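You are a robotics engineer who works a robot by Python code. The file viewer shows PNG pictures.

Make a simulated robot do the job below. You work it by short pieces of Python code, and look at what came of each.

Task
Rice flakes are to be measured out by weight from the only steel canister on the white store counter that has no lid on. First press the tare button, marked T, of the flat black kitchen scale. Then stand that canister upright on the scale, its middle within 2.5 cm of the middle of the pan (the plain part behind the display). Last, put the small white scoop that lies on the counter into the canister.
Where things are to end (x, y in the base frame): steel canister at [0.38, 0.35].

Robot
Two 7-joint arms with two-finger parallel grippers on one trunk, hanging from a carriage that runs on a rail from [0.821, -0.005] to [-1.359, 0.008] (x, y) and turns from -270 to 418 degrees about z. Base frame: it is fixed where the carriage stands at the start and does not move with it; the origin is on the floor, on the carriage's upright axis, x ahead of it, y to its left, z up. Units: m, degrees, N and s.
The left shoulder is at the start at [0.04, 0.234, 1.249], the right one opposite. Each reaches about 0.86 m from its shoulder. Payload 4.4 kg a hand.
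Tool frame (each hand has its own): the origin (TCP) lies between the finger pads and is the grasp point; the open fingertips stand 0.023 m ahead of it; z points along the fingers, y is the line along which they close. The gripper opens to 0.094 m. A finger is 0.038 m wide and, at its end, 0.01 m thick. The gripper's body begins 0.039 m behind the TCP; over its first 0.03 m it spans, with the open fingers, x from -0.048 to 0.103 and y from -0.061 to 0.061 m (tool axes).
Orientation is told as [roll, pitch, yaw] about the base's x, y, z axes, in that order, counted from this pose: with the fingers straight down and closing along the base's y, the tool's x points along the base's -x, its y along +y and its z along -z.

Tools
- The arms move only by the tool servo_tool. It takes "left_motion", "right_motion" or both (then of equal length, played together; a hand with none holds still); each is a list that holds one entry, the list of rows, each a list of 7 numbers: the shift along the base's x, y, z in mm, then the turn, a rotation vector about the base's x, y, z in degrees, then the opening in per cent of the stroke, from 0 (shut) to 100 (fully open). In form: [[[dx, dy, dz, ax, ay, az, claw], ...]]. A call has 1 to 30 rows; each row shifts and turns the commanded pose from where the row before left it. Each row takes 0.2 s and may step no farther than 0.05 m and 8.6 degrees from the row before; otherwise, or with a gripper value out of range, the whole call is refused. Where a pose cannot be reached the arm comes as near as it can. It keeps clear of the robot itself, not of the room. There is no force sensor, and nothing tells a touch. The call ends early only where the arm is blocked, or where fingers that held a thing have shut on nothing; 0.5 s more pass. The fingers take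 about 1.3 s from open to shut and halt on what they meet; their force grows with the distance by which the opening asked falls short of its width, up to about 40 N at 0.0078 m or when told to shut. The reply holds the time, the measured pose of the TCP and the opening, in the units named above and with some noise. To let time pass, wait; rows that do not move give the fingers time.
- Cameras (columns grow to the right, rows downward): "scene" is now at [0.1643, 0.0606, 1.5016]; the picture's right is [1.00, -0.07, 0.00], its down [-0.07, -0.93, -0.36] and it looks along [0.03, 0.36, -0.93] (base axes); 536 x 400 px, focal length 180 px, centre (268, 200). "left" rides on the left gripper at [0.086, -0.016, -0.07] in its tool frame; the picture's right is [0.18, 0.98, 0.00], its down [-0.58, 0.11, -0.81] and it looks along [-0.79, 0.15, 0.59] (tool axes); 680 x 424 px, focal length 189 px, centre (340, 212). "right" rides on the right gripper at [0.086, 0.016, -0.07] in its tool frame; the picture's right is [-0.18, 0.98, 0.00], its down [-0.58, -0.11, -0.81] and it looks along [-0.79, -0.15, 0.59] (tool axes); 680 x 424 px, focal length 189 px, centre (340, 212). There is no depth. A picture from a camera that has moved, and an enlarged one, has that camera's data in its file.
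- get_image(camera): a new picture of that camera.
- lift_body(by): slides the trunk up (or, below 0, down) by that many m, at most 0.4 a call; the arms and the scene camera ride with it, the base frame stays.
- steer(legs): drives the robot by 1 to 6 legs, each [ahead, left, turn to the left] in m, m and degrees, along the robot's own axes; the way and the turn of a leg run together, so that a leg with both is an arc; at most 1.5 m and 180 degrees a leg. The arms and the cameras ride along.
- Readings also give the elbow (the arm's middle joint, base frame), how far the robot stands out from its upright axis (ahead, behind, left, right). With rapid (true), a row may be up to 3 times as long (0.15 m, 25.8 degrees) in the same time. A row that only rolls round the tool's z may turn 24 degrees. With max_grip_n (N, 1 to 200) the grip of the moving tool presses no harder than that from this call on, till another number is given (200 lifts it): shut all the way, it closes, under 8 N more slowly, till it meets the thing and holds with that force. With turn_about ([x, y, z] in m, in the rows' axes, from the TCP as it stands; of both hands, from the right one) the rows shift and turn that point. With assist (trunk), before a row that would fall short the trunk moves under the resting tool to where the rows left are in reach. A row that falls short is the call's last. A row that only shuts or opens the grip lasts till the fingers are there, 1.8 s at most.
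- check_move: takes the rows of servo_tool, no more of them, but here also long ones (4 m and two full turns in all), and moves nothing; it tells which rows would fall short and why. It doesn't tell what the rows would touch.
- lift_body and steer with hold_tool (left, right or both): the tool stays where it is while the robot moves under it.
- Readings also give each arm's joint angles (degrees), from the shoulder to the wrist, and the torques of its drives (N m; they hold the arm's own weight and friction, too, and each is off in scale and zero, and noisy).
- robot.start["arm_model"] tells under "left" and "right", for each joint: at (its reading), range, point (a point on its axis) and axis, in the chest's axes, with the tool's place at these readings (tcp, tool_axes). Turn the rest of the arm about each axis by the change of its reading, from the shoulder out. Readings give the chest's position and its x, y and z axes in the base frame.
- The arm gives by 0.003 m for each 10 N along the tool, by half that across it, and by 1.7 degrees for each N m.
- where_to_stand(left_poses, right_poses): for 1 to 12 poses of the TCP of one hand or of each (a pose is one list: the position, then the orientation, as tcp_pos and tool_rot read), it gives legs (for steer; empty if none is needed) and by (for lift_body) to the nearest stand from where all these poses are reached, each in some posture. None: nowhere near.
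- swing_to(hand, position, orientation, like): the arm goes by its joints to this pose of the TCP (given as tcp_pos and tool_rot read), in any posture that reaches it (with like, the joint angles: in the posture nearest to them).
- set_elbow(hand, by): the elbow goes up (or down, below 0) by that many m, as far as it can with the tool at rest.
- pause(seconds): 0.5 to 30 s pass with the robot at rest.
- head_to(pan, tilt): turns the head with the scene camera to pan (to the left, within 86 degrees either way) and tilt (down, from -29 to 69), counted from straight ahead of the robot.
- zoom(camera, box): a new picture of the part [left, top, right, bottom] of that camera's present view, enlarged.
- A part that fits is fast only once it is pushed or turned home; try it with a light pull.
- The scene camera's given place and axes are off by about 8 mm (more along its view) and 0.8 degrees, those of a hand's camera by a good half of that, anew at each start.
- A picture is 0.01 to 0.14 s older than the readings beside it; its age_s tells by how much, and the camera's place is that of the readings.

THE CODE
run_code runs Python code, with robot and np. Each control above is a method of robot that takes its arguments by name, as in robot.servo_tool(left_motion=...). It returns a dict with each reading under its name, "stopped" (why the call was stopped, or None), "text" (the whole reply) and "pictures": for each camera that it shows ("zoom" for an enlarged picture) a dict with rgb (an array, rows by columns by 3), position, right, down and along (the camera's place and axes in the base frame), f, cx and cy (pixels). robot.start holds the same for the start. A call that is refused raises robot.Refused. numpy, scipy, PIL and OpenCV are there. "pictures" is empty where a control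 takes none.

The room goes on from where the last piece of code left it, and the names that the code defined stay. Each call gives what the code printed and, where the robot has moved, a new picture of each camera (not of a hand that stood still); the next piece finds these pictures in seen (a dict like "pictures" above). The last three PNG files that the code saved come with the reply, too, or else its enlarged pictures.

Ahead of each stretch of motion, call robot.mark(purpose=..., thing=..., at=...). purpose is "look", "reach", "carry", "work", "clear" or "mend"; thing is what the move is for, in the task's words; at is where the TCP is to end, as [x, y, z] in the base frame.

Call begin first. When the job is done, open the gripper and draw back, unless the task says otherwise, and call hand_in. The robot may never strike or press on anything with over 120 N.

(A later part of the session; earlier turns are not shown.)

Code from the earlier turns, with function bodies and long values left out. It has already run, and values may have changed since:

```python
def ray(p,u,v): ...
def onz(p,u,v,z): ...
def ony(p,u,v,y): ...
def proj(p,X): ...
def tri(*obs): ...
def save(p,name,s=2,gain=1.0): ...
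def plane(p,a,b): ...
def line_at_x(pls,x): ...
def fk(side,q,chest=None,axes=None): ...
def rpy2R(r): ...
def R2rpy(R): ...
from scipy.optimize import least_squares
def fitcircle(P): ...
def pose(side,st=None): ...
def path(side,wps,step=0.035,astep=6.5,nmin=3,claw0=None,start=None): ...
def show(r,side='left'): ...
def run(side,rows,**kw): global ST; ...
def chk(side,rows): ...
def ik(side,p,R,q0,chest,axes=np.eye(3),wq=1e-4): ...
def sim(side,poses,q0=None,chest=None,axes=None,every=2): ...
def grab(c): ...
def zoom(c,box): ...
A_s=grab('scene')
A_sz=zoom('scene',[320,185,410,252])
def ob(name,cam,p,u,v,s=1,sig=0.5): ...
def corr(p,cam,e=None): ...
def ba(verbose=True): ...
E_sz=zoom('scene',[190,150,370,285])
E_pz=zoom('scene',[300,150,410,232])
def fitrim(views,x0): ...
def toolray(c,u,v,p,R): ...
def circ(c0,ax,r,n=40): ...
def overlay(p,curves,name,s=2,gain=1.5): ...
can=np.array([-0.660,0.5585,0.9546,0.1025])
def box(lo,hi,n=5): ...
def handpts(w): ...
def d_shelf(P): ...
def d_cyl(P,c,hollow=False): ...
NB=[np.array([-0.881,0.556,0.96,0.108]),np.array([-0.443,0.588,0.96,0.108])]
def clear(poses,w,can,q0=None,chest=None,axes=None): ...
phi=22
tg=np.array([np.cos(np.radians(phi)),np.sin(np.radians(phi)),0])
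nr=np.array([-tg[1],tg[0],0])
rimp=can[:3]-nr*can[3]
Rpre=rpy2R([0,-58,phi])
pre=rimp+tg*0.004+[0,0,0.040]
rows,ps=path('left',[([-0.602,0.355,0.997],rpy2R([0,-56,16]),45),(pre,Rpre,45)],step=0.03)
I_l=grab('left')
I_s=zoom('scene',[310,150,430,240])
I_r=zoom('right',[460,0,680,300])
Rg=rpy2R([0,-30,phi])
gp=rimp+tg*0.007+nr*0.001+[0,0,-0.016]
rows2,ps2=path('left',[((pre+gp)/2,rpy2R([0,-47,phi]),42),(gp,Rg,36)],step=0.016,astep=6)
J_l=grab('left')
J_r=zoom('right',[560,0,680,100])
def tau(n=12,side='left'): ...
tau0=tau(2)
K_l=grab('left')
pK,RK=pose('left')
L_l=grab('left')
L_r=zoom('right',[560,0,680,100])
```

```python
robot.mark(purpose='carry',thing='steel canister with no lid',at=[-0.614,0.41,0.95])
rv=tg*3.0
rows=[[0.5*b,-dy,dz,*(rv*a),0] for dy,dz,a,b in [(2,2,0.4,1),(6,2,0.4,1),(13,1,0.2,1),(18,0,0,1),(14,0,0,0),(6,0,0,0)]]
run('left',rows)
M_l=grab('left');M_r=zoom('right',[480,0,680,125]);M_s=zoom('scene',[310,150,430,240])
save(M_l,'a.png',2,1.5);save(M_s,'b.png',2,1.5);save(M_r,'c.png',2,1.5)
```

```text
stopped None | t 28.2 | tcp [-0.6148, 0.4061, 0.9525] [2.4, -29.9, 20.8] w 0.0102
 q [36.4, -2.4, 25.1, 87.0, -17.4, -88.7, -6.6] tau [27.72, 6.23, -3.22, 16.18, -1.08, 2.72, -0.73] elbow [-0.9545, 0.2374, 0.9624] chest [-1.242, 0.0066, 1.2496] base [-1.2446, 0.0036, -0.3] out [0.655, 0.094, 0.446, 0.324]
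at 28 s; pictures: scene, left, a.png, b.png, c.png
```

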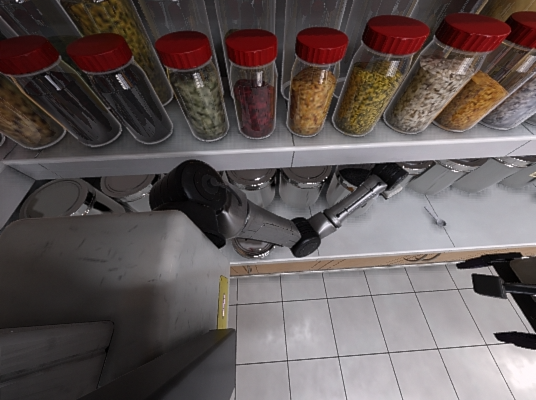

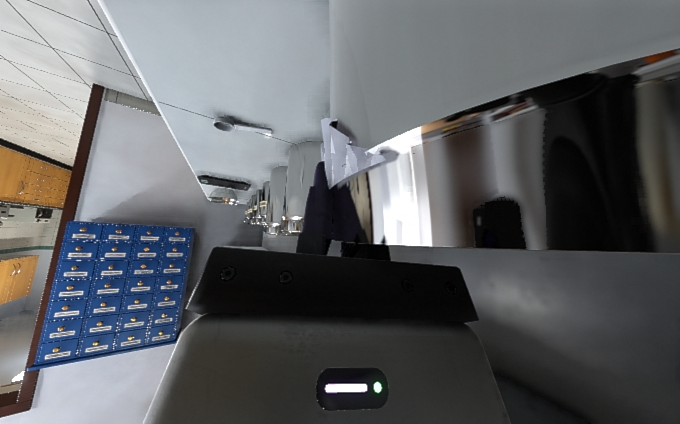

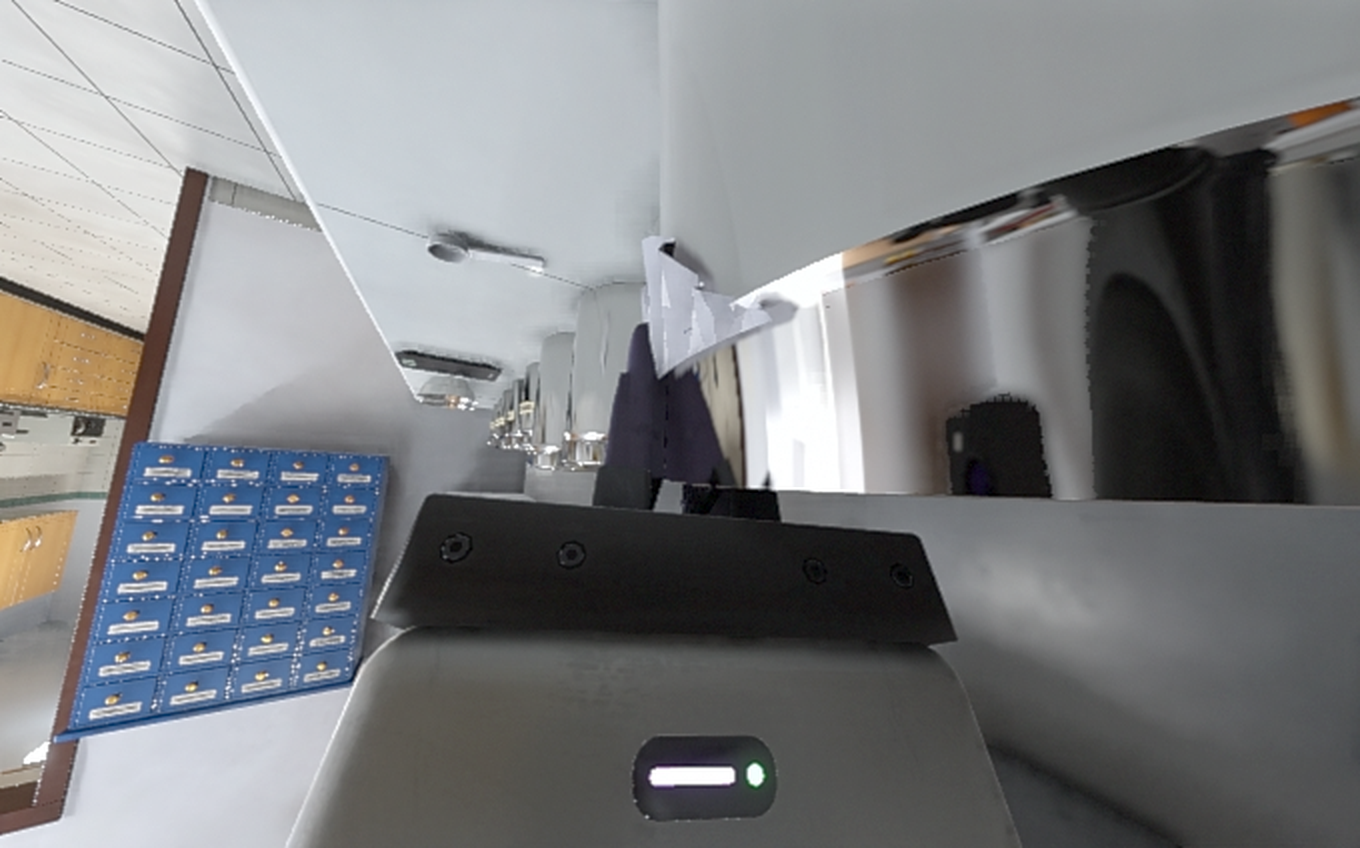

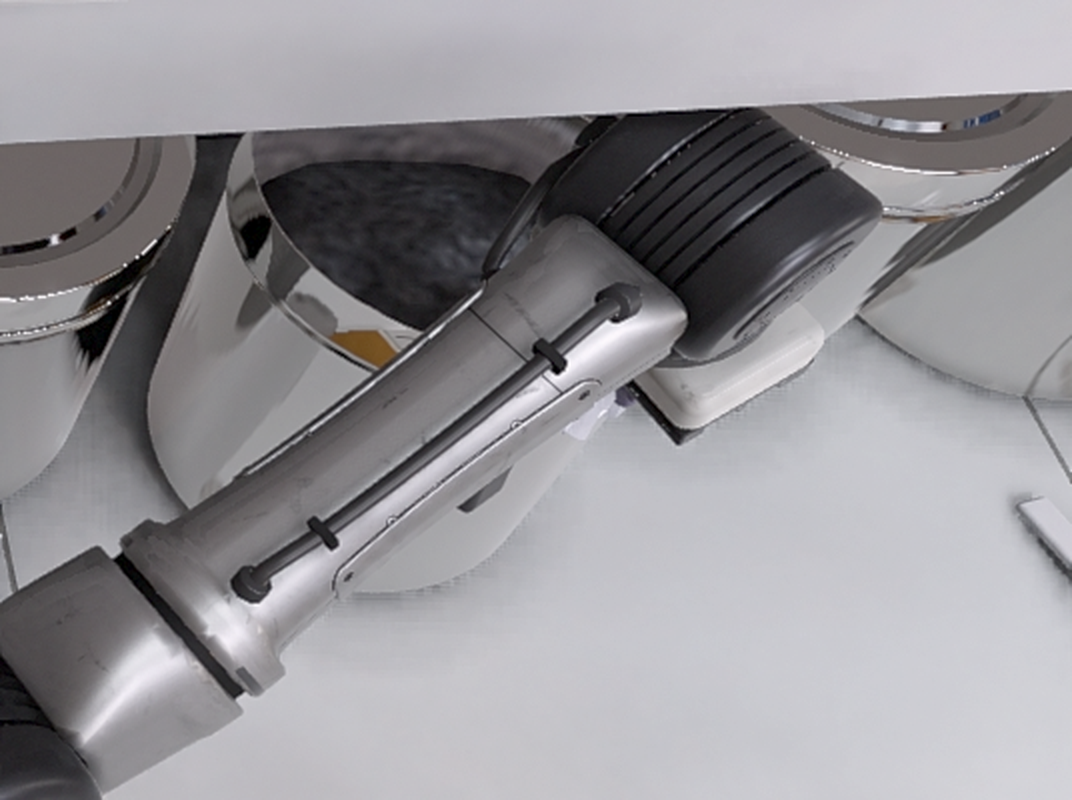

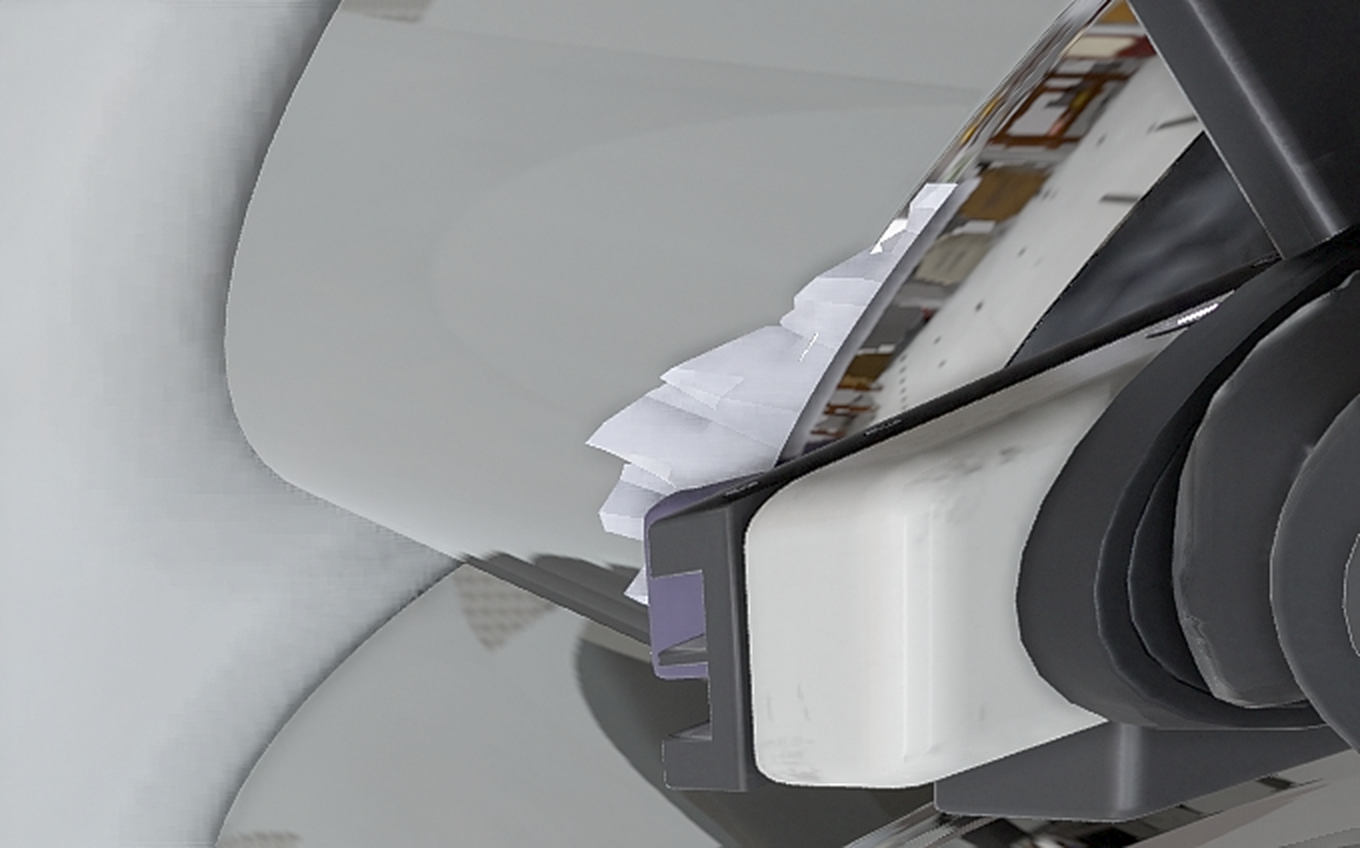

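```python
def path2(lw,rw,**kw):
    n=max(len(path('left',lw,claw0=lw[0][2],**kw)[0]),len(path('right',rw,**kw)[0]))
    kw=dict(kw);kw['nmin']=n
    return path('left',lw,claw0=lw[0][2],**kw),path('right',rw,**kw)
Rl=rpy2R([0,-30,4]);Rr=rpy2R([58,0,0]);tipR=np.array([0,0.008,0.022])
lp=np.array([-0.700,0.236,0.951])
cp=np.array([lp[0]-0.009,lp[1],0.812])
rp=cp-Rr@tipR+[0,-0.05,0]
lw=[([-0.632,0.33,0.951],rpy2R([1,-30,15]),0),(lp,Rl,0)]
rw=[([-0.705,0.10,0.98],rpy2R([35,0,0]),20),(rp,Rr,0)]
(lr,lps),(rr,rps)=path2(lw,rw)
print(len(lr),len(rr),robot.check_move(left_motion=[lr],right_motion=[rr])['text'])
print(pose('right')[0]);sim('left',lps,every=3);sim('right',rps,every=2)
cl_=RK.T@(can[:3]-pK)
for p_,R_ in lps[::2]:
    c_=p_+R_@cl_;print(c_,[round(float(np.linalg.norm(c_[:2]-n[:2])-0.215),3) for n in NB])
```

```text
14 14 every row is in reach
[-0.7009  0.0435  1.1981]
0 [-0.615  0.406  0.952] [ 36.  -2.  25.  87. -17. -88.  -7.] 0.0 elb [-0.957  0.237  0.964]
3 [-0.62   0.372  0.952] [ 35.  -5.  23.  90. -17. -90.  -7.] 0.0 elb [-0.966  0.218  0.957]
6 [-0.633  0.327  0.951] [ 32.  -9.  20.  95. -17. -91.  -9.] 0.0 elb [-0.982  0.192  0.948]
9 [-0.655  0.286  0.951] [ 28. -12.  17. 101. -17. -94. -11.] 0.0 elb [-1.004  0.169  0.938]
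12 [-0.686  0.249  0.951] [ 23. -16.  14. 108. -16. -96. -13.] 0.0 elb [-1.033  0.147  0.926]
14 [-0.7    0.236  0.951] [ 21. -17.  13. 111. -16. -97. -14.] 0.0 elb [-1.046  0.139  0.923]
0 [-0.701  0.044  1.198] [  94.    7.  -77.   79.  -89.  104. -108.] 0.0 elb [-0.829 -0.247  1.283]
2 [-0.701  0.051  1.163] [  90.    9.  -77.   82.  -91.   97. -107.] 0.0 elb [-0.828 -0.258  1.254]
4 [-0.703  0.066  1.099] [  81.   11.  -77.   85.  -95.   86. -108.] 0.0 elb [-0.833 -0.273  1.2  ]
6 [-0.704  0.083  1.035] [  73.   12.  -76.   85.  -99.   74. -111.] 0.0 elb [-0.846 -0.28   1.145]
8 [-0.705  0.102  0.973] [  64.   12.  -75.   82. -101.   62. -118.] 0.0 elb [-0.865 -0.278  1.093]
10 [-0.707  0.124  0.911] [  56.    9.  -74.   75.  -99.   52. -128.] 0.0001 elb [-0.888 -0.261  1.047]
12 [-0.708  0.149  0.85 ] [  48.    4.  -70.   63.  -92.   45. -147.] 0.0001 elb [-0.917 -0.226  1.006]
14 [-0.709  0.163  0.817] [  44.   -1.  -65.   53.  -86.   44. -161.] 0.0001 elb [-0.934 -0.196  0.989]
[-0.6584  0.4965  0.9747] [0.015, 0.019]
[-0.6582  0.4797  0.9738] [0.021, 0.026]
[-0.6608  0.4502  0.9721] [0.029, 0.043]
[-0.6658  0.4226  0.971 ] [0.038, 0.062]
[-0.6736  0.3967  0.9706] [0.046, 0.085]
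[-0.6863  0.3719  0.9702] [0.053, 0.11]
[-0.703   0.3485  0.9698] [0.058, 0.139]
[-0.7136  0.3362  0.9695] [0.061, 0.155]
at 28 s; pictures: scene
```

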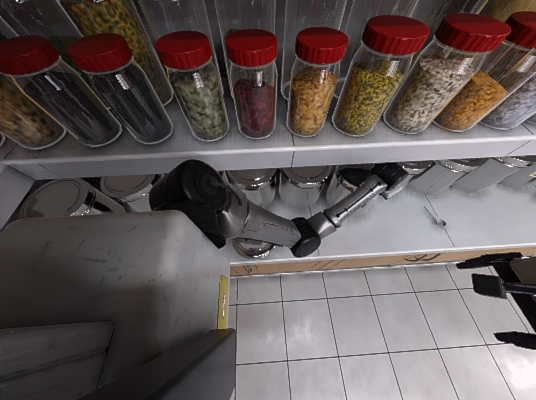

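```python
from scipy.spatial.distance import cdist
Rr=rpy2R([52,0,0]);cp=np.array([lp[0]-0.009,lp[1],0.800])
rp=cp-Rr@tipR+[0,-0.045,0]
HL=np.concatenate([lp+v@Rl.T for v in handpts(0.007).values()])
HR=np.concatenate([cp-Rr@tipR+(v*[1,-1,1])@Rr.T for v in handpts(0.0).values()])
print('hand gap',cdist(HL,HR).min(),'lowest right',HR[HR[:,2].argmin()])
rw=[([-0.705,0.09,0.98],rpy2R([32,0,0]),10),(rp,Rr,0)]
(lr,lps),(rr,rps)=path2(lw,rw,step=0.03)
t=robot.check_move(left_motion=[lr+[[0]*7]*2],right_motion=[rr+[[0,26,0,0,0,0,0]]*2])['text'];print(len(lr),t)
if t=='every row is in reach' and cdist(HL,HR).min()>0.03:
    robot.mark(purpose='carry',thing='steel canister with no lid',at=lp.tolist())
    ST=robot.servo_tool(left_motion=[lr],right_motion=[rr]);show(ST);show(ST,'right')
    N_l=grab('left');N_r=grab('right');N_s=zoom('scene',[280,160,440,280])
    save(N_l,'a.png',2,1.5);save(N_s,'b.png',2,1.5);save(N_r,'c.png',2,1.5)
```

```text
hand gap 0.04288608759326558 lowest right [-0.69    0.2232  0.782 ]
16 every row is in reach
stopped None | t 32.5 | tcp [-0.7003, 0.2378, 0.9521] [0.8, -29.7, 4.0] w 0.0082
 q [19.6, -9.8, 6.5, 111.3, -11.4, -99.6, -6.6] tau [22.75, -0.62, -0.91, 14.42, -0.75, 2.81, -0.6] elbow [-1.0454, 0.1788, 0.9099] chest [-1.2416, 0.007, 1.2496] base [-1.2445, 0.0036, -0.3] out [0.591, 0.094, 0.3, 0.297]
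stopped None | t 32.5 | tcp [-0.7074, 0.1709, 0.809] [52.1, -0.3, 0.3] w 0.0001
 q [47.3, -2.0, -71.2, 51.2, -88.0, 42.8, -155.1] tau [19.92, -6.37, 3.96, 4.36, 0.74, -0.05, 0.01] elbow [-0.9179, -0.1877, 1.0013] chest [-1.2416, 0.007, 1.2496] base [-1.2445, 0.0036, -0.3] out [0.591, 0.094, 0.3, 0.297]
at 33 s; pictures: scene, right, left, a.png, b.png, c.png
```

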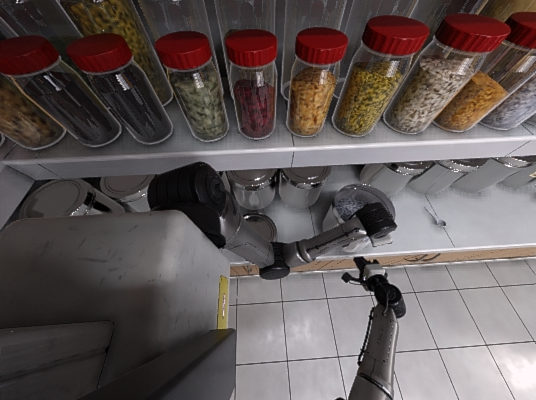

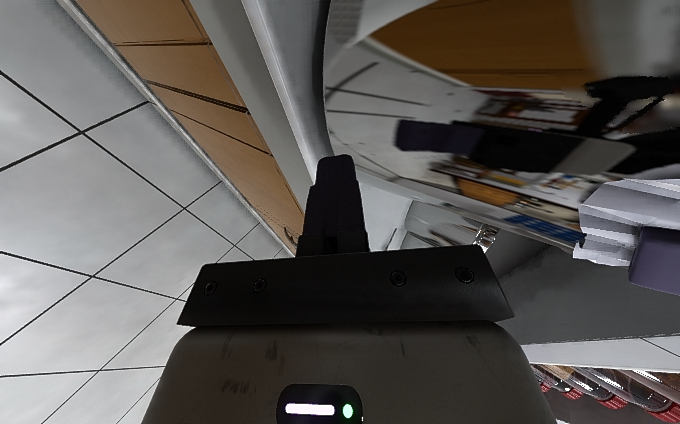

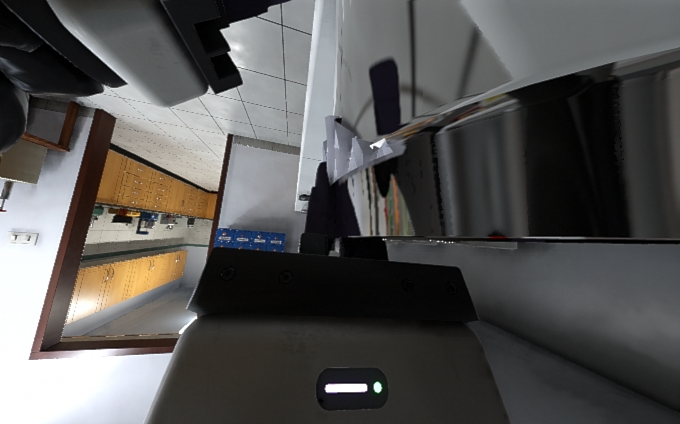

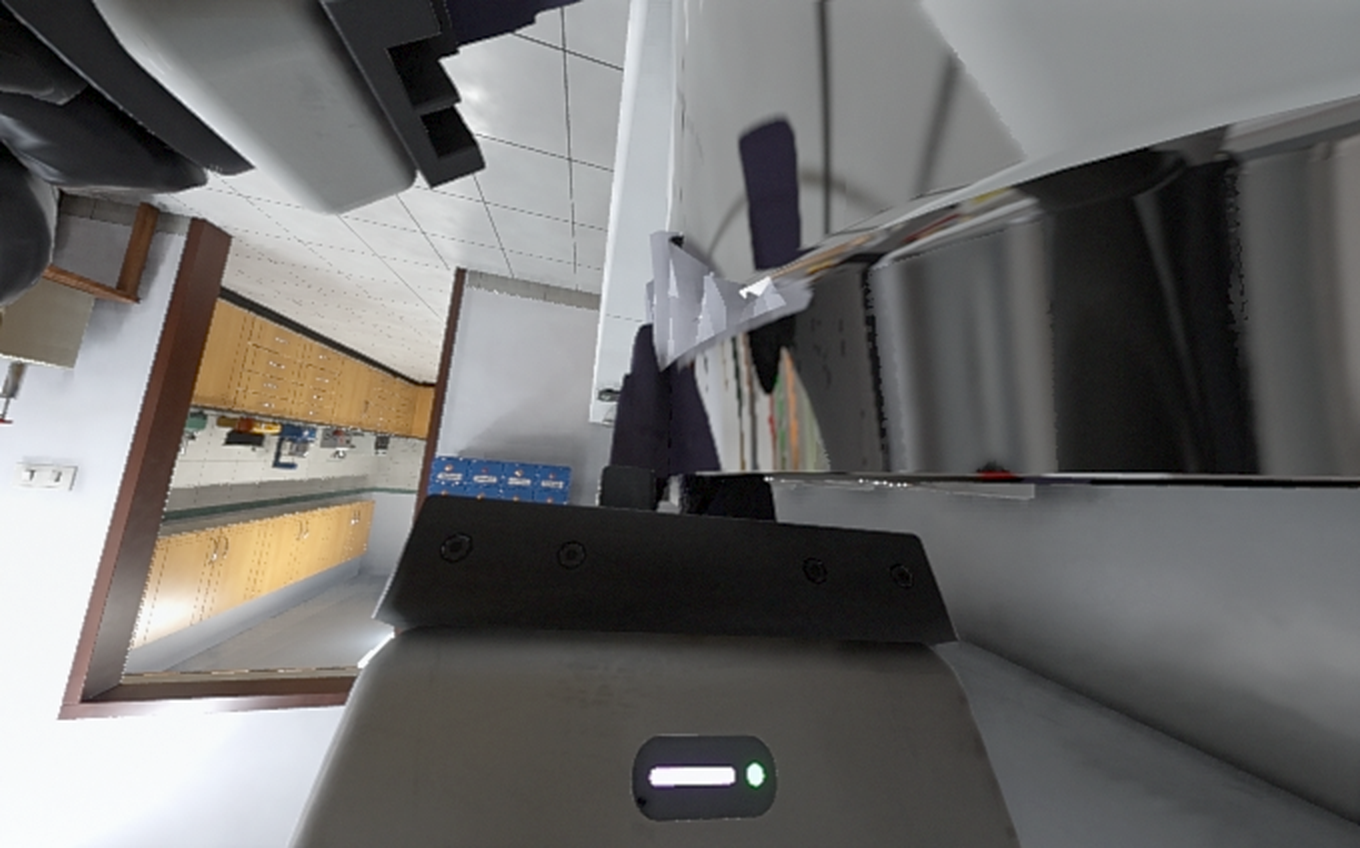

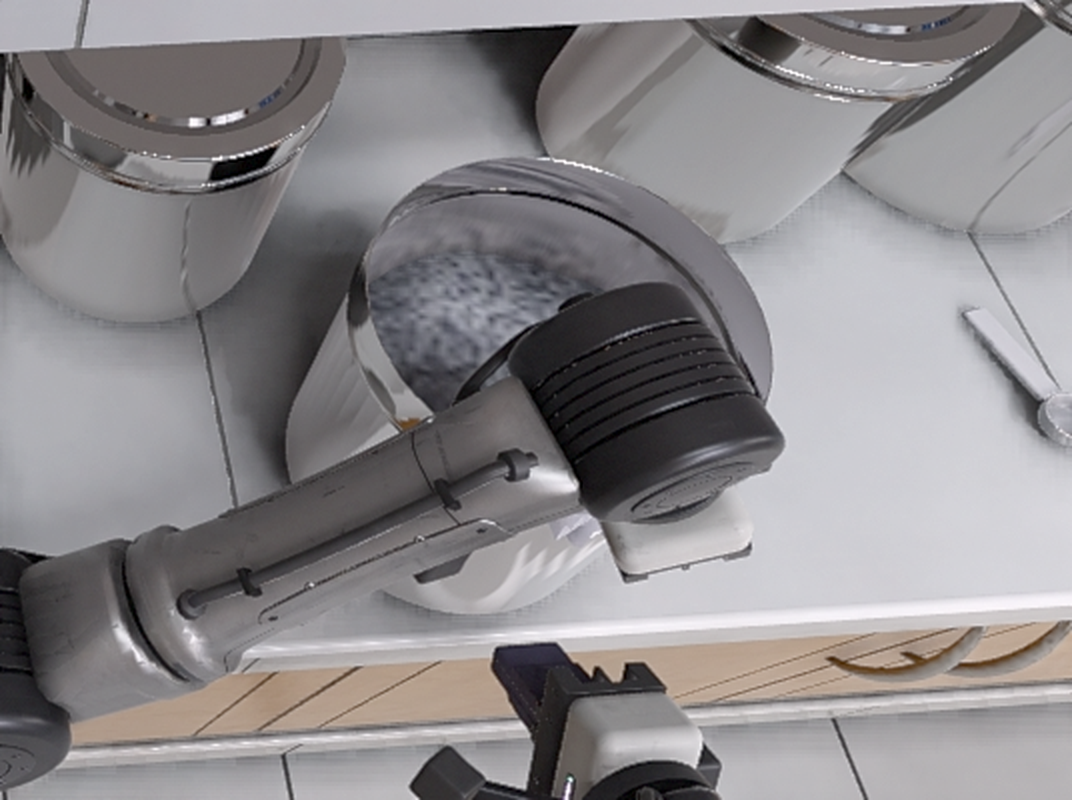

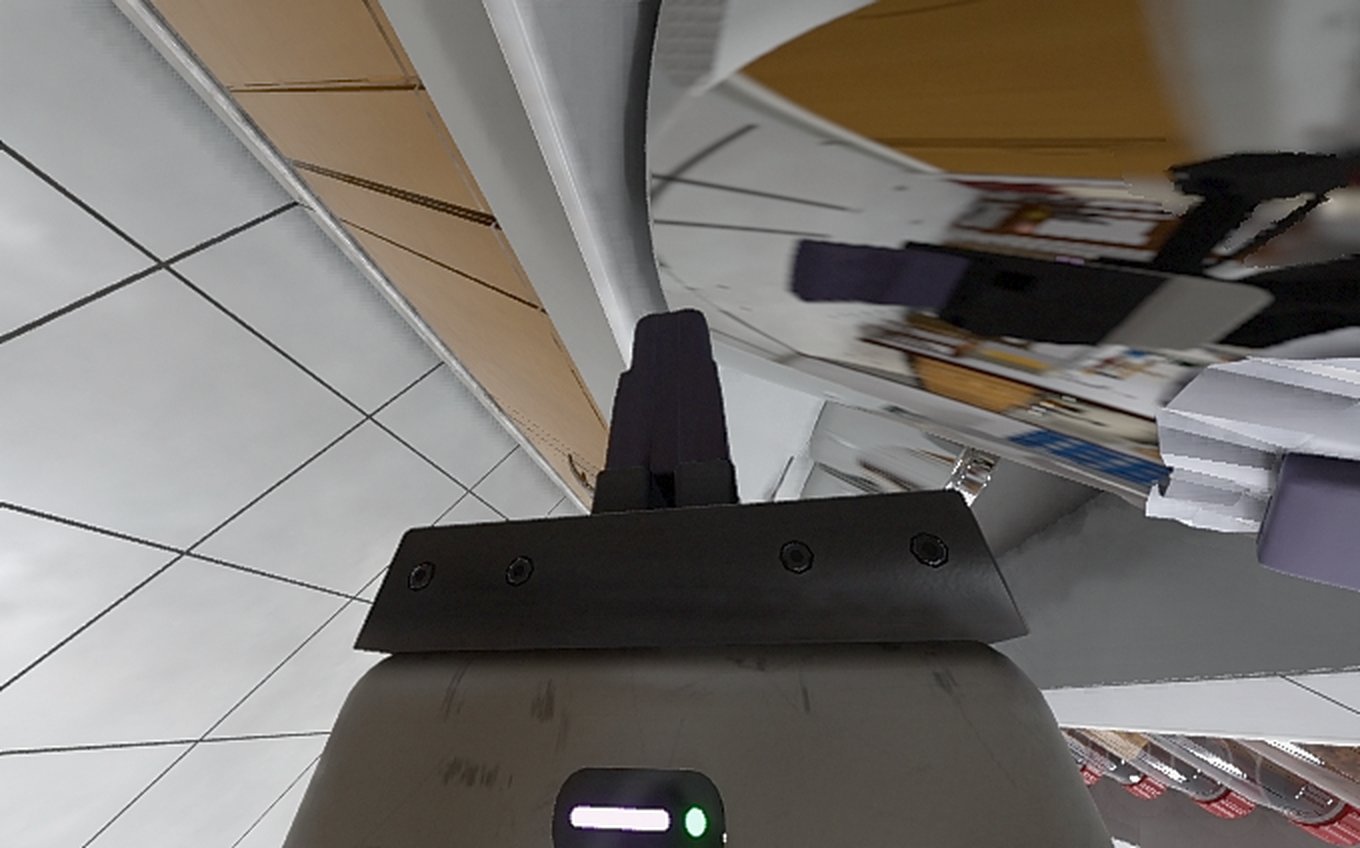

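```python
RC,HC=0.1025,0.2136
def canaxis(x):
    a=np.array([x[3],x[4],1.]);return a/np.linalg.norm(a)
def fitcan(views,x0):
    # views: (picture,cam,scale,depth below rim,radius,pixels); residual = gap between ray and circle
    def f(x):
        a=canaxis(x);out=[]
        for p,c,s,dep,rad,uv in views:
            pc=corr(p,c);C=circ(x[:3]-a*dep,a,rad,1500)
            for u,v in uv:
                o,d=ray(pc,u/s,v/s);Q=C-o;out.append(np.sqrt((np.linalg.norm(Q-np.outer(Q@d,d),axis=1)**2).min()+1e-8))
        return np.array(out)
    s=least_squares(f,x0,x_scale=[.01,.01,.01,.05,.05],diff_step=None);return s.x,s.fun.round(4)
V=[(N_s,'scene',2,0,RC,[(365,262),(390,210),(440,173),(510,157),(600,170),(690,217),(750,285),(773,360),(372,320),(405,382)]),
   (N_s,'scene',2,HC,RC,[(287,440),(291,475),(390,595),(460,614),(520,608)]),
   (N_l,'left',2,0,RC,[(720,472),(900,472),(1100,474),(1350,479)]),
   (N_r,'right',2,HC,RC,[(659,5),(647,130),(651,230),(665,300)])]
xc,res=fitcan(V,[-0.714,0.338,0.96,0.0,0.05]);print(xc,np.degrees(xc[3:]),res);print('base',xc[:3]-canaxis(xc)*HC)
pr,Rr_=pose('right');print('right tip',pr+Rr_@tipR)
```

```text
[-0.7119  0.335   0.9614 -0.0502  0.0453] [-2.8767  2.5974] [0.001  0.0003 0.0013 0.0016 0.0021 0.0019 0.0018 0.0013 0.0007 0.0013
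 0.0005 0.0009 0.0007 0.0003 0.0004 0.0005 0.0002 0.0001 0.0003 0.0013
 0.0026 0.0025 0.0015]
base [-0.7012  0.3253  0.7483]
right tip [-0.7075  0.1932  0.8018]
at 33 s; pictures: none, as the robot has not moved
```

```python
robot.mark(purpose='reach',thing='steel canister with no lid (steady its lower wall)',at=(pr+[0,0.044,0.004]).tolist())
w=[0.25,0.35,0.25,0.15,0,0];dy=[8,14,10,6,4,2];dz=[0,0,0,1,2,2]
lr=[[0,0,z,-0.6*a,2.6*a,0,0] for a,z in zip(w,dz)]
rr=[[-1.5*a,y,z,0,0,0,0] for a,y,z in zip(w,dy,dz)]
ST=robot.servo_tool(left_motion=[lr],right_motion=[rr]);show(ST);show(ST,'right')
O_l=grab('left');O_r=grab('right');O_s=zoom('scene',[280,160,440,280])
save(O_l,'a.png',2,1.5);save(O_s,'b.png',2,1.5);save(O_r,'c.png',2,1.5)
```

```text
stopped None | t 34.1 | tcp [-0.7004, 0.2389, 0.9561] [1.3, -27.5, 4.0] w 0.0057
 q [21.0, -9.6, 6.7, 110.7, -12.1, -102.5, -6.9] tau [22.83, -3.23, -3.52, 14.18, 0.26, 2.25, -0.47] elbow [-1.0393, 0.1836, 0.9142] chest [-1.2419, 0.0069, 1.2495] base [-1.2446, 0.0036, -0.3] out [0.589, 0.094, 0.3, 0.301]
stopped None | t 34.1 | tcp [-0.7088, 0.2102, 0.8119] [51.6, -0.1, 0.3] w 0.0001
 q [48.6, -9.1, -71.2, 42.7, -87.7, 42.3, -156.8] tau [22.16, -12.31, 4.19, 7.46, 1.5, -0.71, 0.17] elbow [-0.9229, -0.1405, 1.0123] chest [-1.2419, 0.0069, 1.2495] base [-1.2446, 0.0036, -0.3] out [0.589, 0.094, 0.3, 0.301]
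at 34 s; pictures: scene, right, left, a.png, b.png, c.png
```

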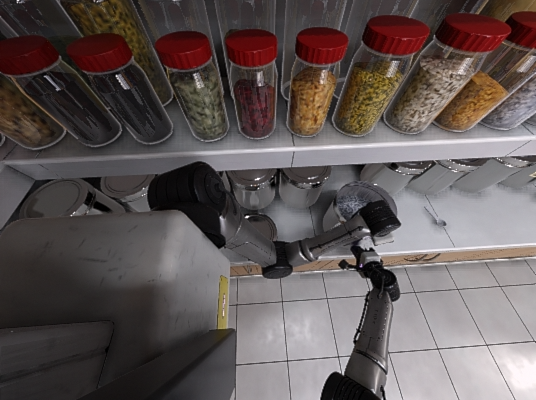

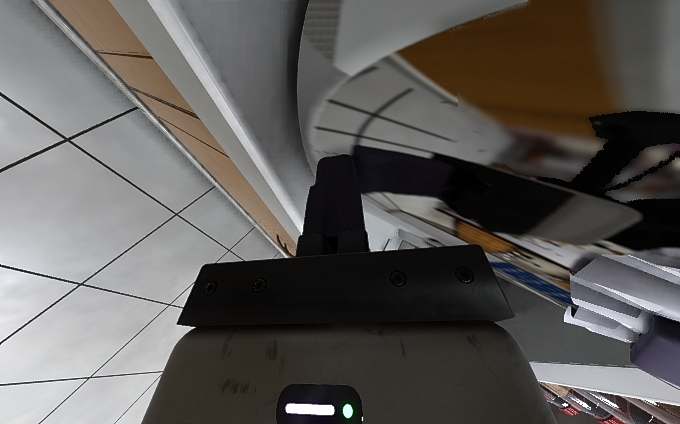

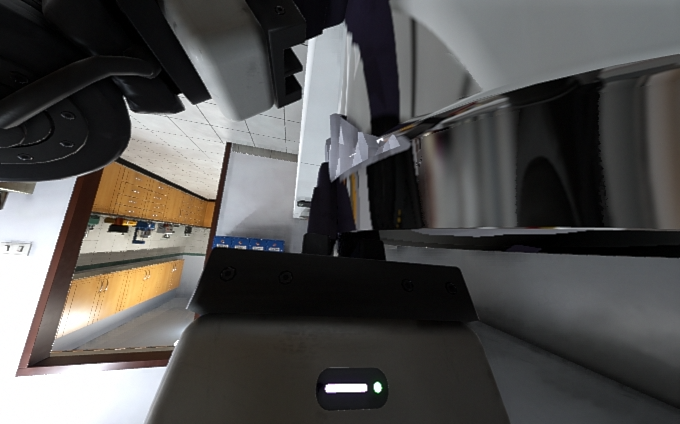

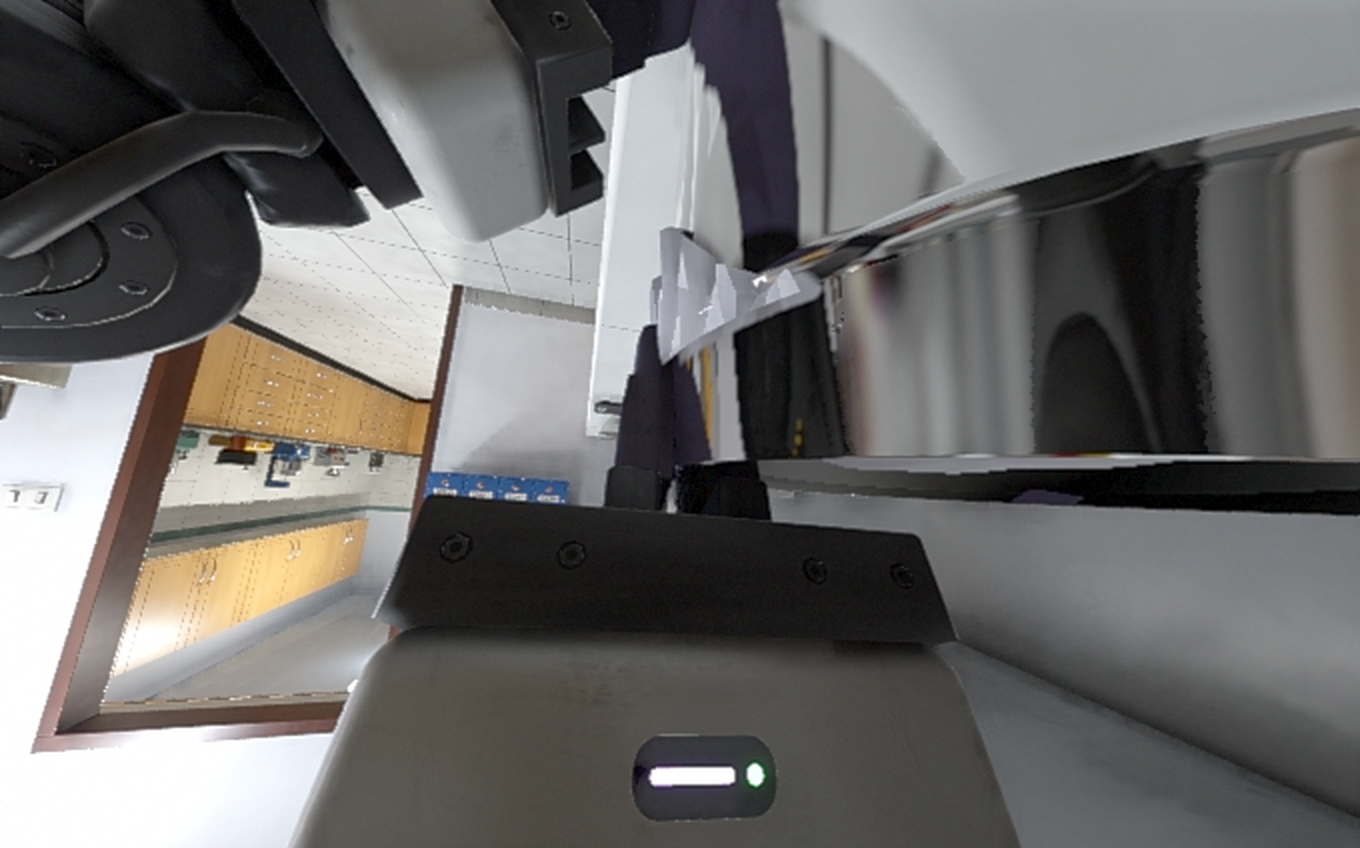

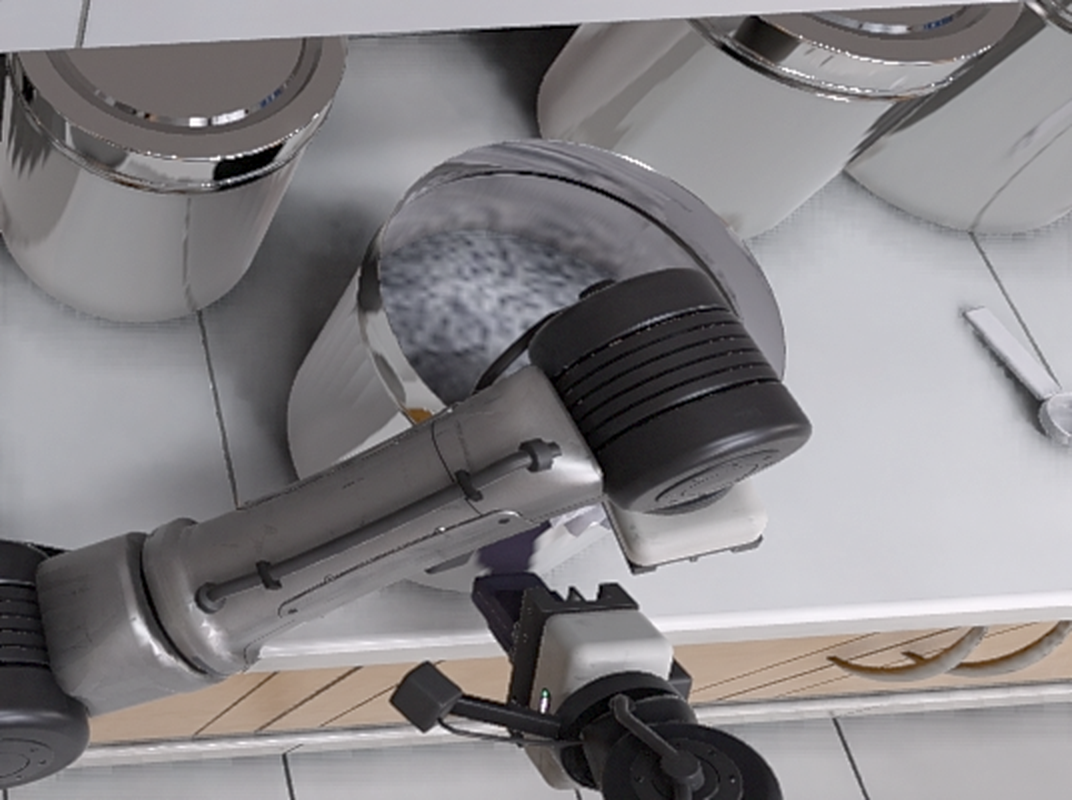

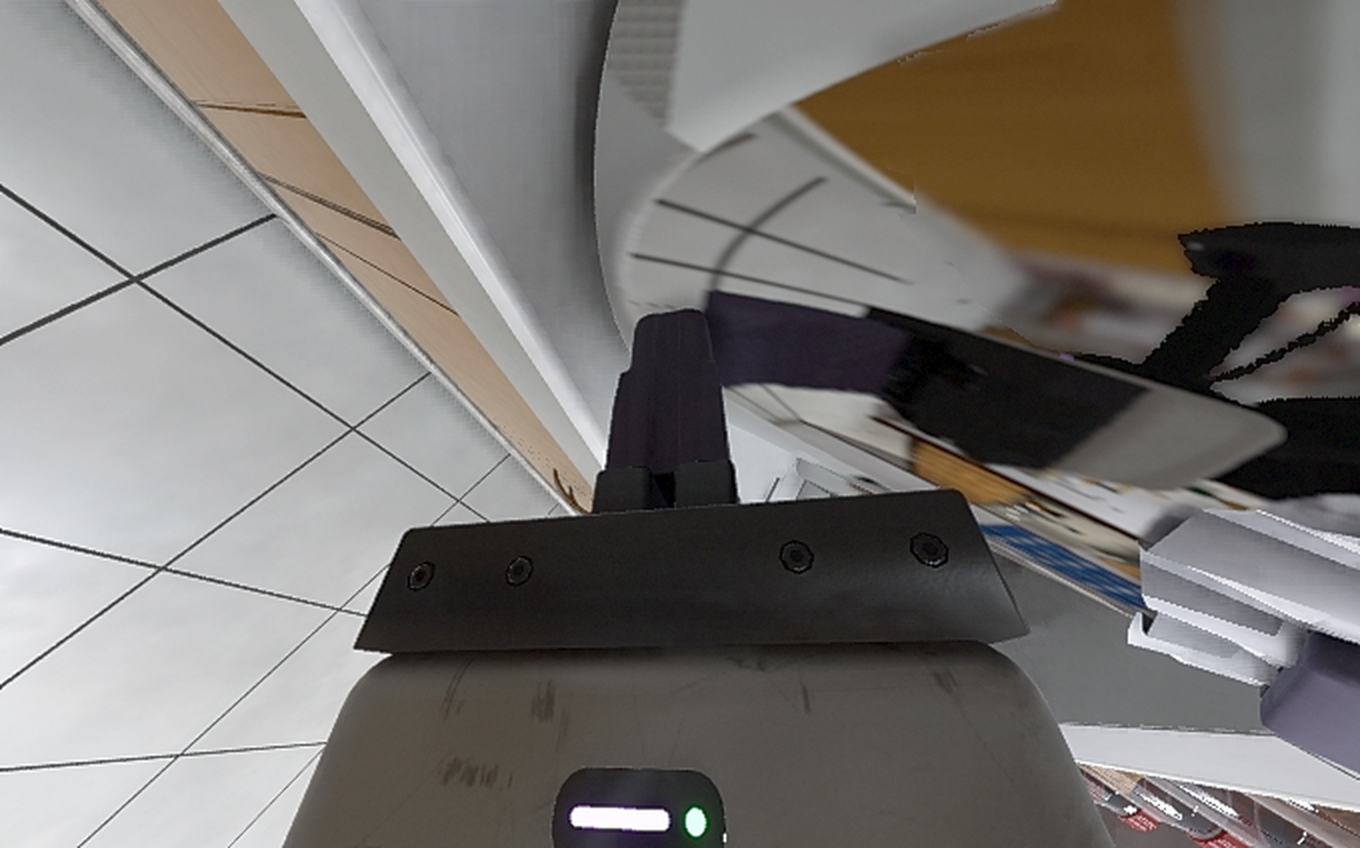

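```python
V=[(O_s,'scene',2,0,RC,[(378,245),(402,196),(450,157),(530,139),(620,155),(700,197),(760,265),(786,345),(384,300),(415,370)]),
   (O_s,'scene',2,HC,RC,[(288,425),(297,472),(405,582)]),
   (O_l,'left',2,0,RC,[(720,461),(900,455),(1100,453),(1350,456),(900,494),(1100,505),(1350,514)]),
   (O_r,'right',2,HC,RC,[(614,5),(597,110),(595,200),(612,300),(628,350)])]
xc,res=fitcan(V,xc);print(xc,np.degrees(xc[3:]),res);print('base',xc[:3]-canaxis(xc)*HC)
r_=robot.get_image(camera='left');print(r_['text'])
O2=r_['pictures']['left']
def cmpL(ps,name='a.png'):
    im=np.concatenate([p['rgb'][100:270,290:430] for p in ps],1);save({'rgb':im},name,4 if len(ps)<3 else 3,1.8)
cmpL([N_l,O_l,O2])
```

```text
[-0.7067  0.3388  0.9675 -0.0287 -0.    ] [-1.6458 -0.0024] [0.0015 0.0003 0.0009 0.0013 0.0015 0.0005 0.0008 0.0004 0.0005 0.0003
 0.0009 0.0007 0.0017 0.0002 0.0003 0.0003 0.0004 0.0016 0.0001 0.0007
 0.0001 0.0013 0.0018 0.0024 0.0003]
base [-0.7006  0.3388  0.754 ]
taken
at 34 s; pictures: a.png
```

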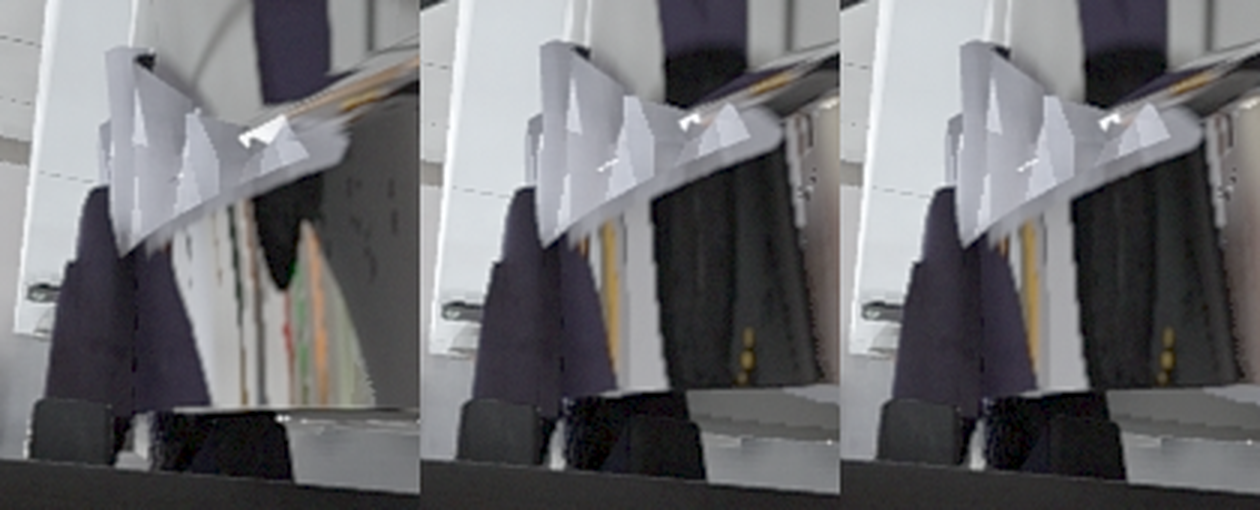

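```python
robot.mark(purpose='carry',thing='steel canister with no lid',at=[0.383,0.251,0.962])
ST=robot.lift_body(by=0.05);show(ST);show(ST,'right')
P_l=grab('left');P_r=grab('right');P_s=zoom('scene',[280,160,440,280])
cmpL([O_l,P_l]);save(P_r,'b.png',2,1.5)
```

```text
stopped None | t 35.3 | tcp [-0.7015, 0.2392, 1.0047] [1.3, -27.5, 3.9] w 0.0057
 q [20.9, -9.4, 6.5, 110.7, -12.0, -102.4, -6.7] tau [22.06, -4.21, -3.94, 15.32, 0.17, 2.08, -0.45] elbow [-1.0375, 0.1835, 0.963] chest [-1.2418, 0.0075, 1.2993] base [-1.2446, 0.0036, -0.3] out [0.589, 0.094, 0.3, 0.301]
stopped None | t 35.3 | tcp [-0.7078, 0.2109, 0.8606] [51.6, -0.1, 0.3] w 0.0001
 q [48.6, -9.2, -71.0, 42.3, -87.5, 42.4, -157.2] tau [22.64, -11.61, 4.07, 6.98, 1.38, -0.71, 0.2] elbow [-0.9182, -0.1381, 1.0618] chest [-1.2418, 0.0075, 1.2993] base [-1.2446, 0.0036, -0.3] out [0.589, 0.094, 0.3, 0.301]
at 35 s; pictures: scene, right, left, a.png, b.png
```

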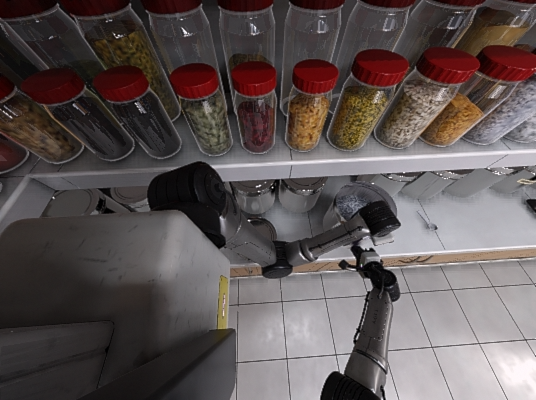

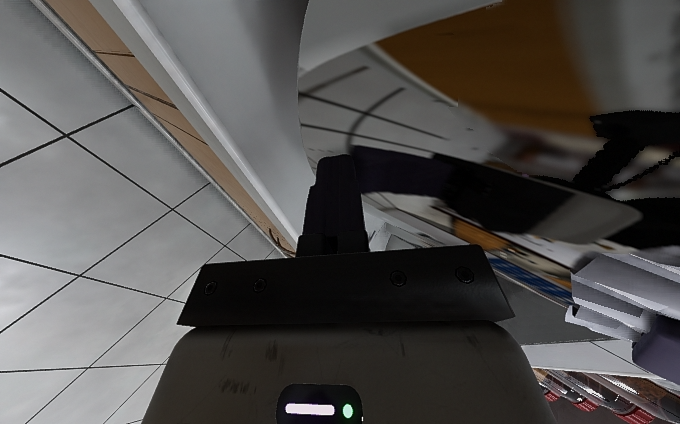

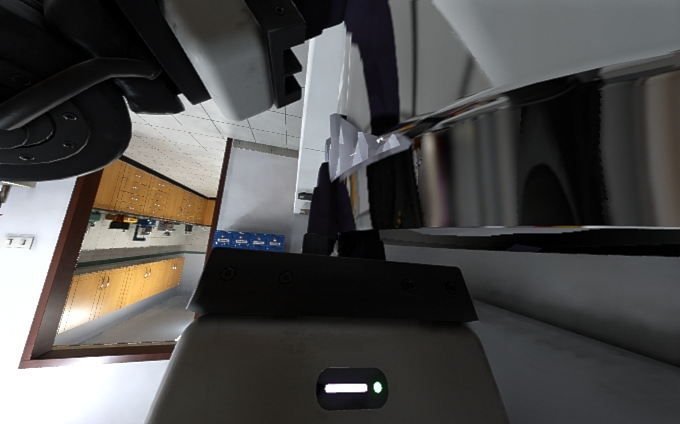

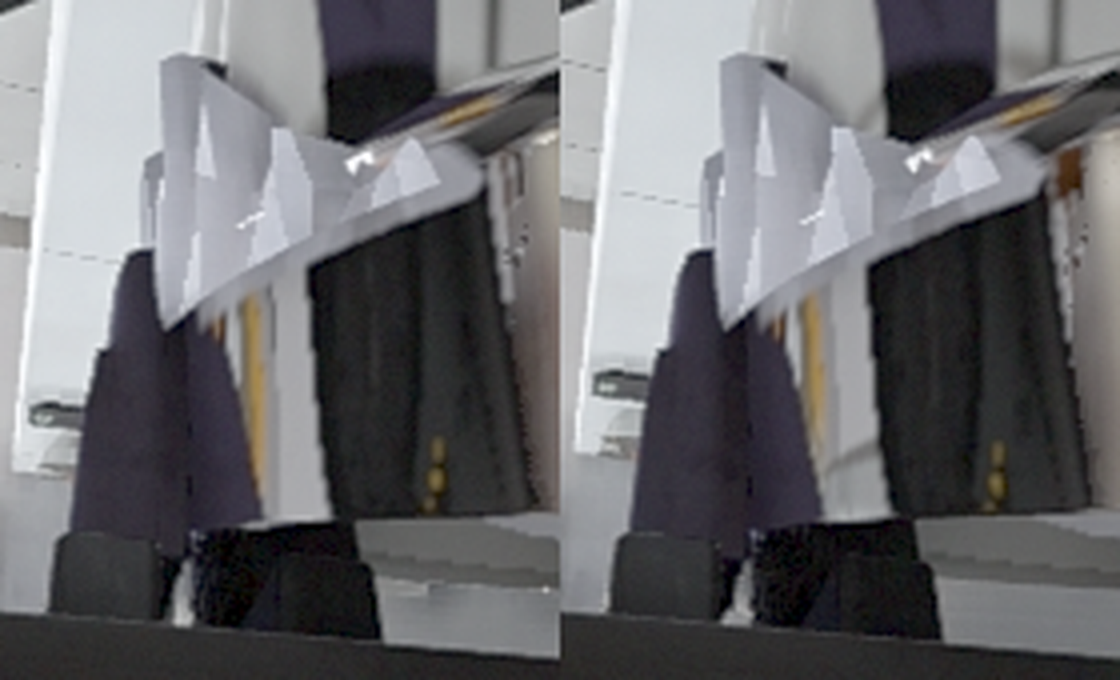

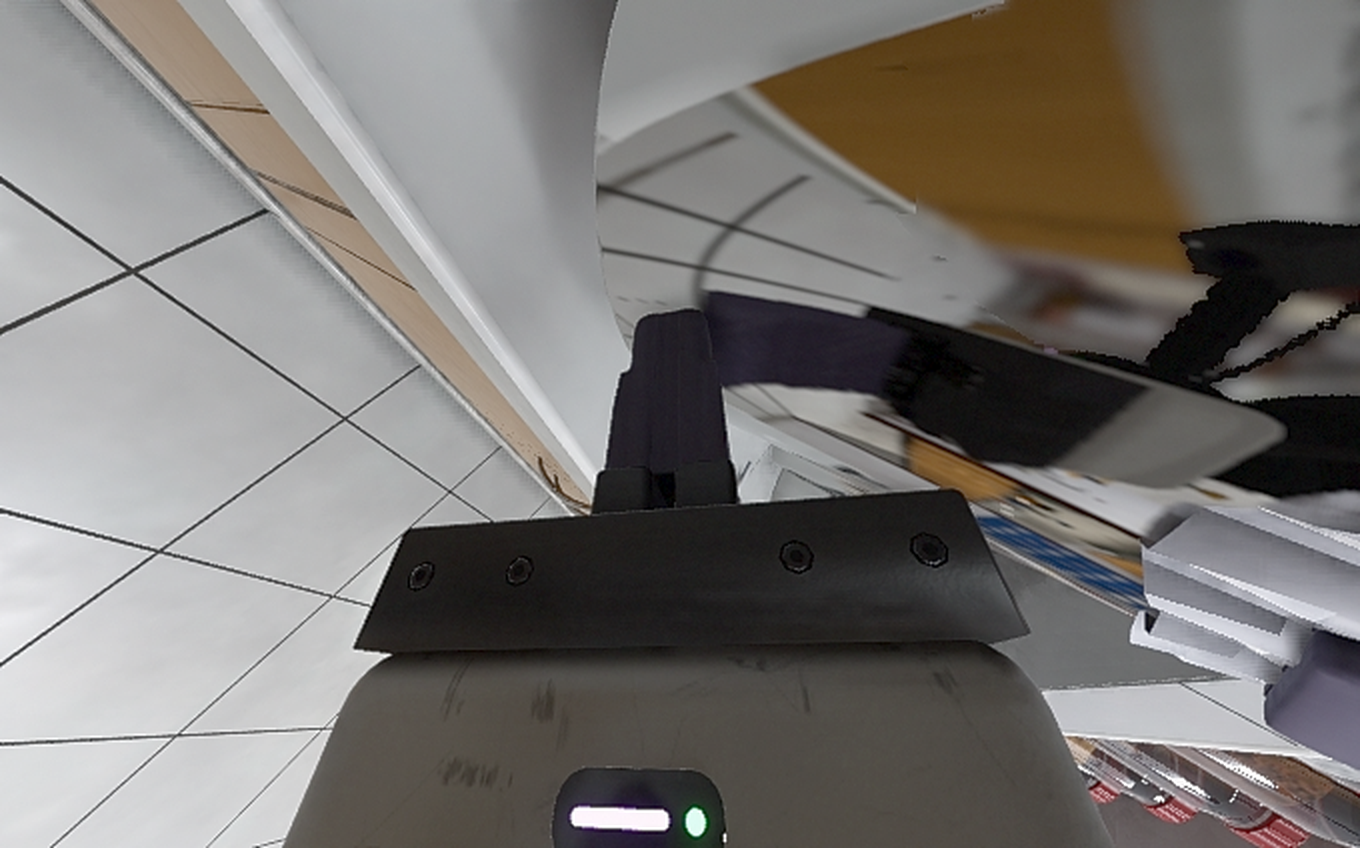

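```python
fr=[onz(corr(p_,'scene'),u/s,v/s,0.741) for p_,u,v,s in [(E_sz,630,306,2),(E_pz,380,489,2),(E_pz,820,468,2),(A_s,835,612,3),(A_sz,80,174,2),(A_sz,590,146,2)]]
print(np.array(fr))
if min(f[1] for f in fr)>0.47:
    ST=robot.steer(legs=[[1.082,0,0]]);show(ST);show(ST,'right')
    Q_l=grab('left');Q_r=grab('right');Q_s=zoom('scene',[280,160,440,280])
    save(Q_l,'a.png',2,1.5);save(Q_s,'b.png',2,1.5);save(Q_r,'c.png',2,1.5)
```

```text
[[-0.4446  0.4873  0.741 ]
 [-0.2268  0.4811  0.741 ]
 [ 0.0047  0.4777  0.741 ]
 [ 0.0078  0.4782  0.741 ]
 [ 0.2535  0.4875  0.741 ]
 [ 0.4734  0.4867  0.741 ]]
stopped None | t 41.3 | tcp [0.3897, 0.2349, 1.0067] [1.1, -27.6, 4.0] w 0.0057
 q [21.0, -9.4, 6.6, 110.7, -11.9, -102.6, -6.8] tau [22.87, -3.73, -3.33, 14.44, 0.28, 2.18, -0.53] elbow [0.0529, 0.1799, 0.9643] chest [-0.151, -0.0002, 1.298] base [-0.1444, -0.0003, -0.0] out [0.59, 0.094, 0.3, 0.301]
stopped None | t 41.3 | tcp [0.3813, 0.2077, 0.8619] [51.6, -0.3, 0.5] w 0.0001
 q [48.6, -9.1, -71.1, 42.6, -87.7, 42.3, -156.9] tau [22.1, -12.09, 4.52, 6.56, 1.48, -0.76, -0.05] elbow [0.1696, -0.1463, 1.0664] chest [-0.151, -0.0002, 1.298] base [-0.1444, -0.0003, -0.0] out [0.59, 0.094, 0.3, 0.301]
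at 41 s; pictures: scene, right, left, a.png, b.png, c.png
```

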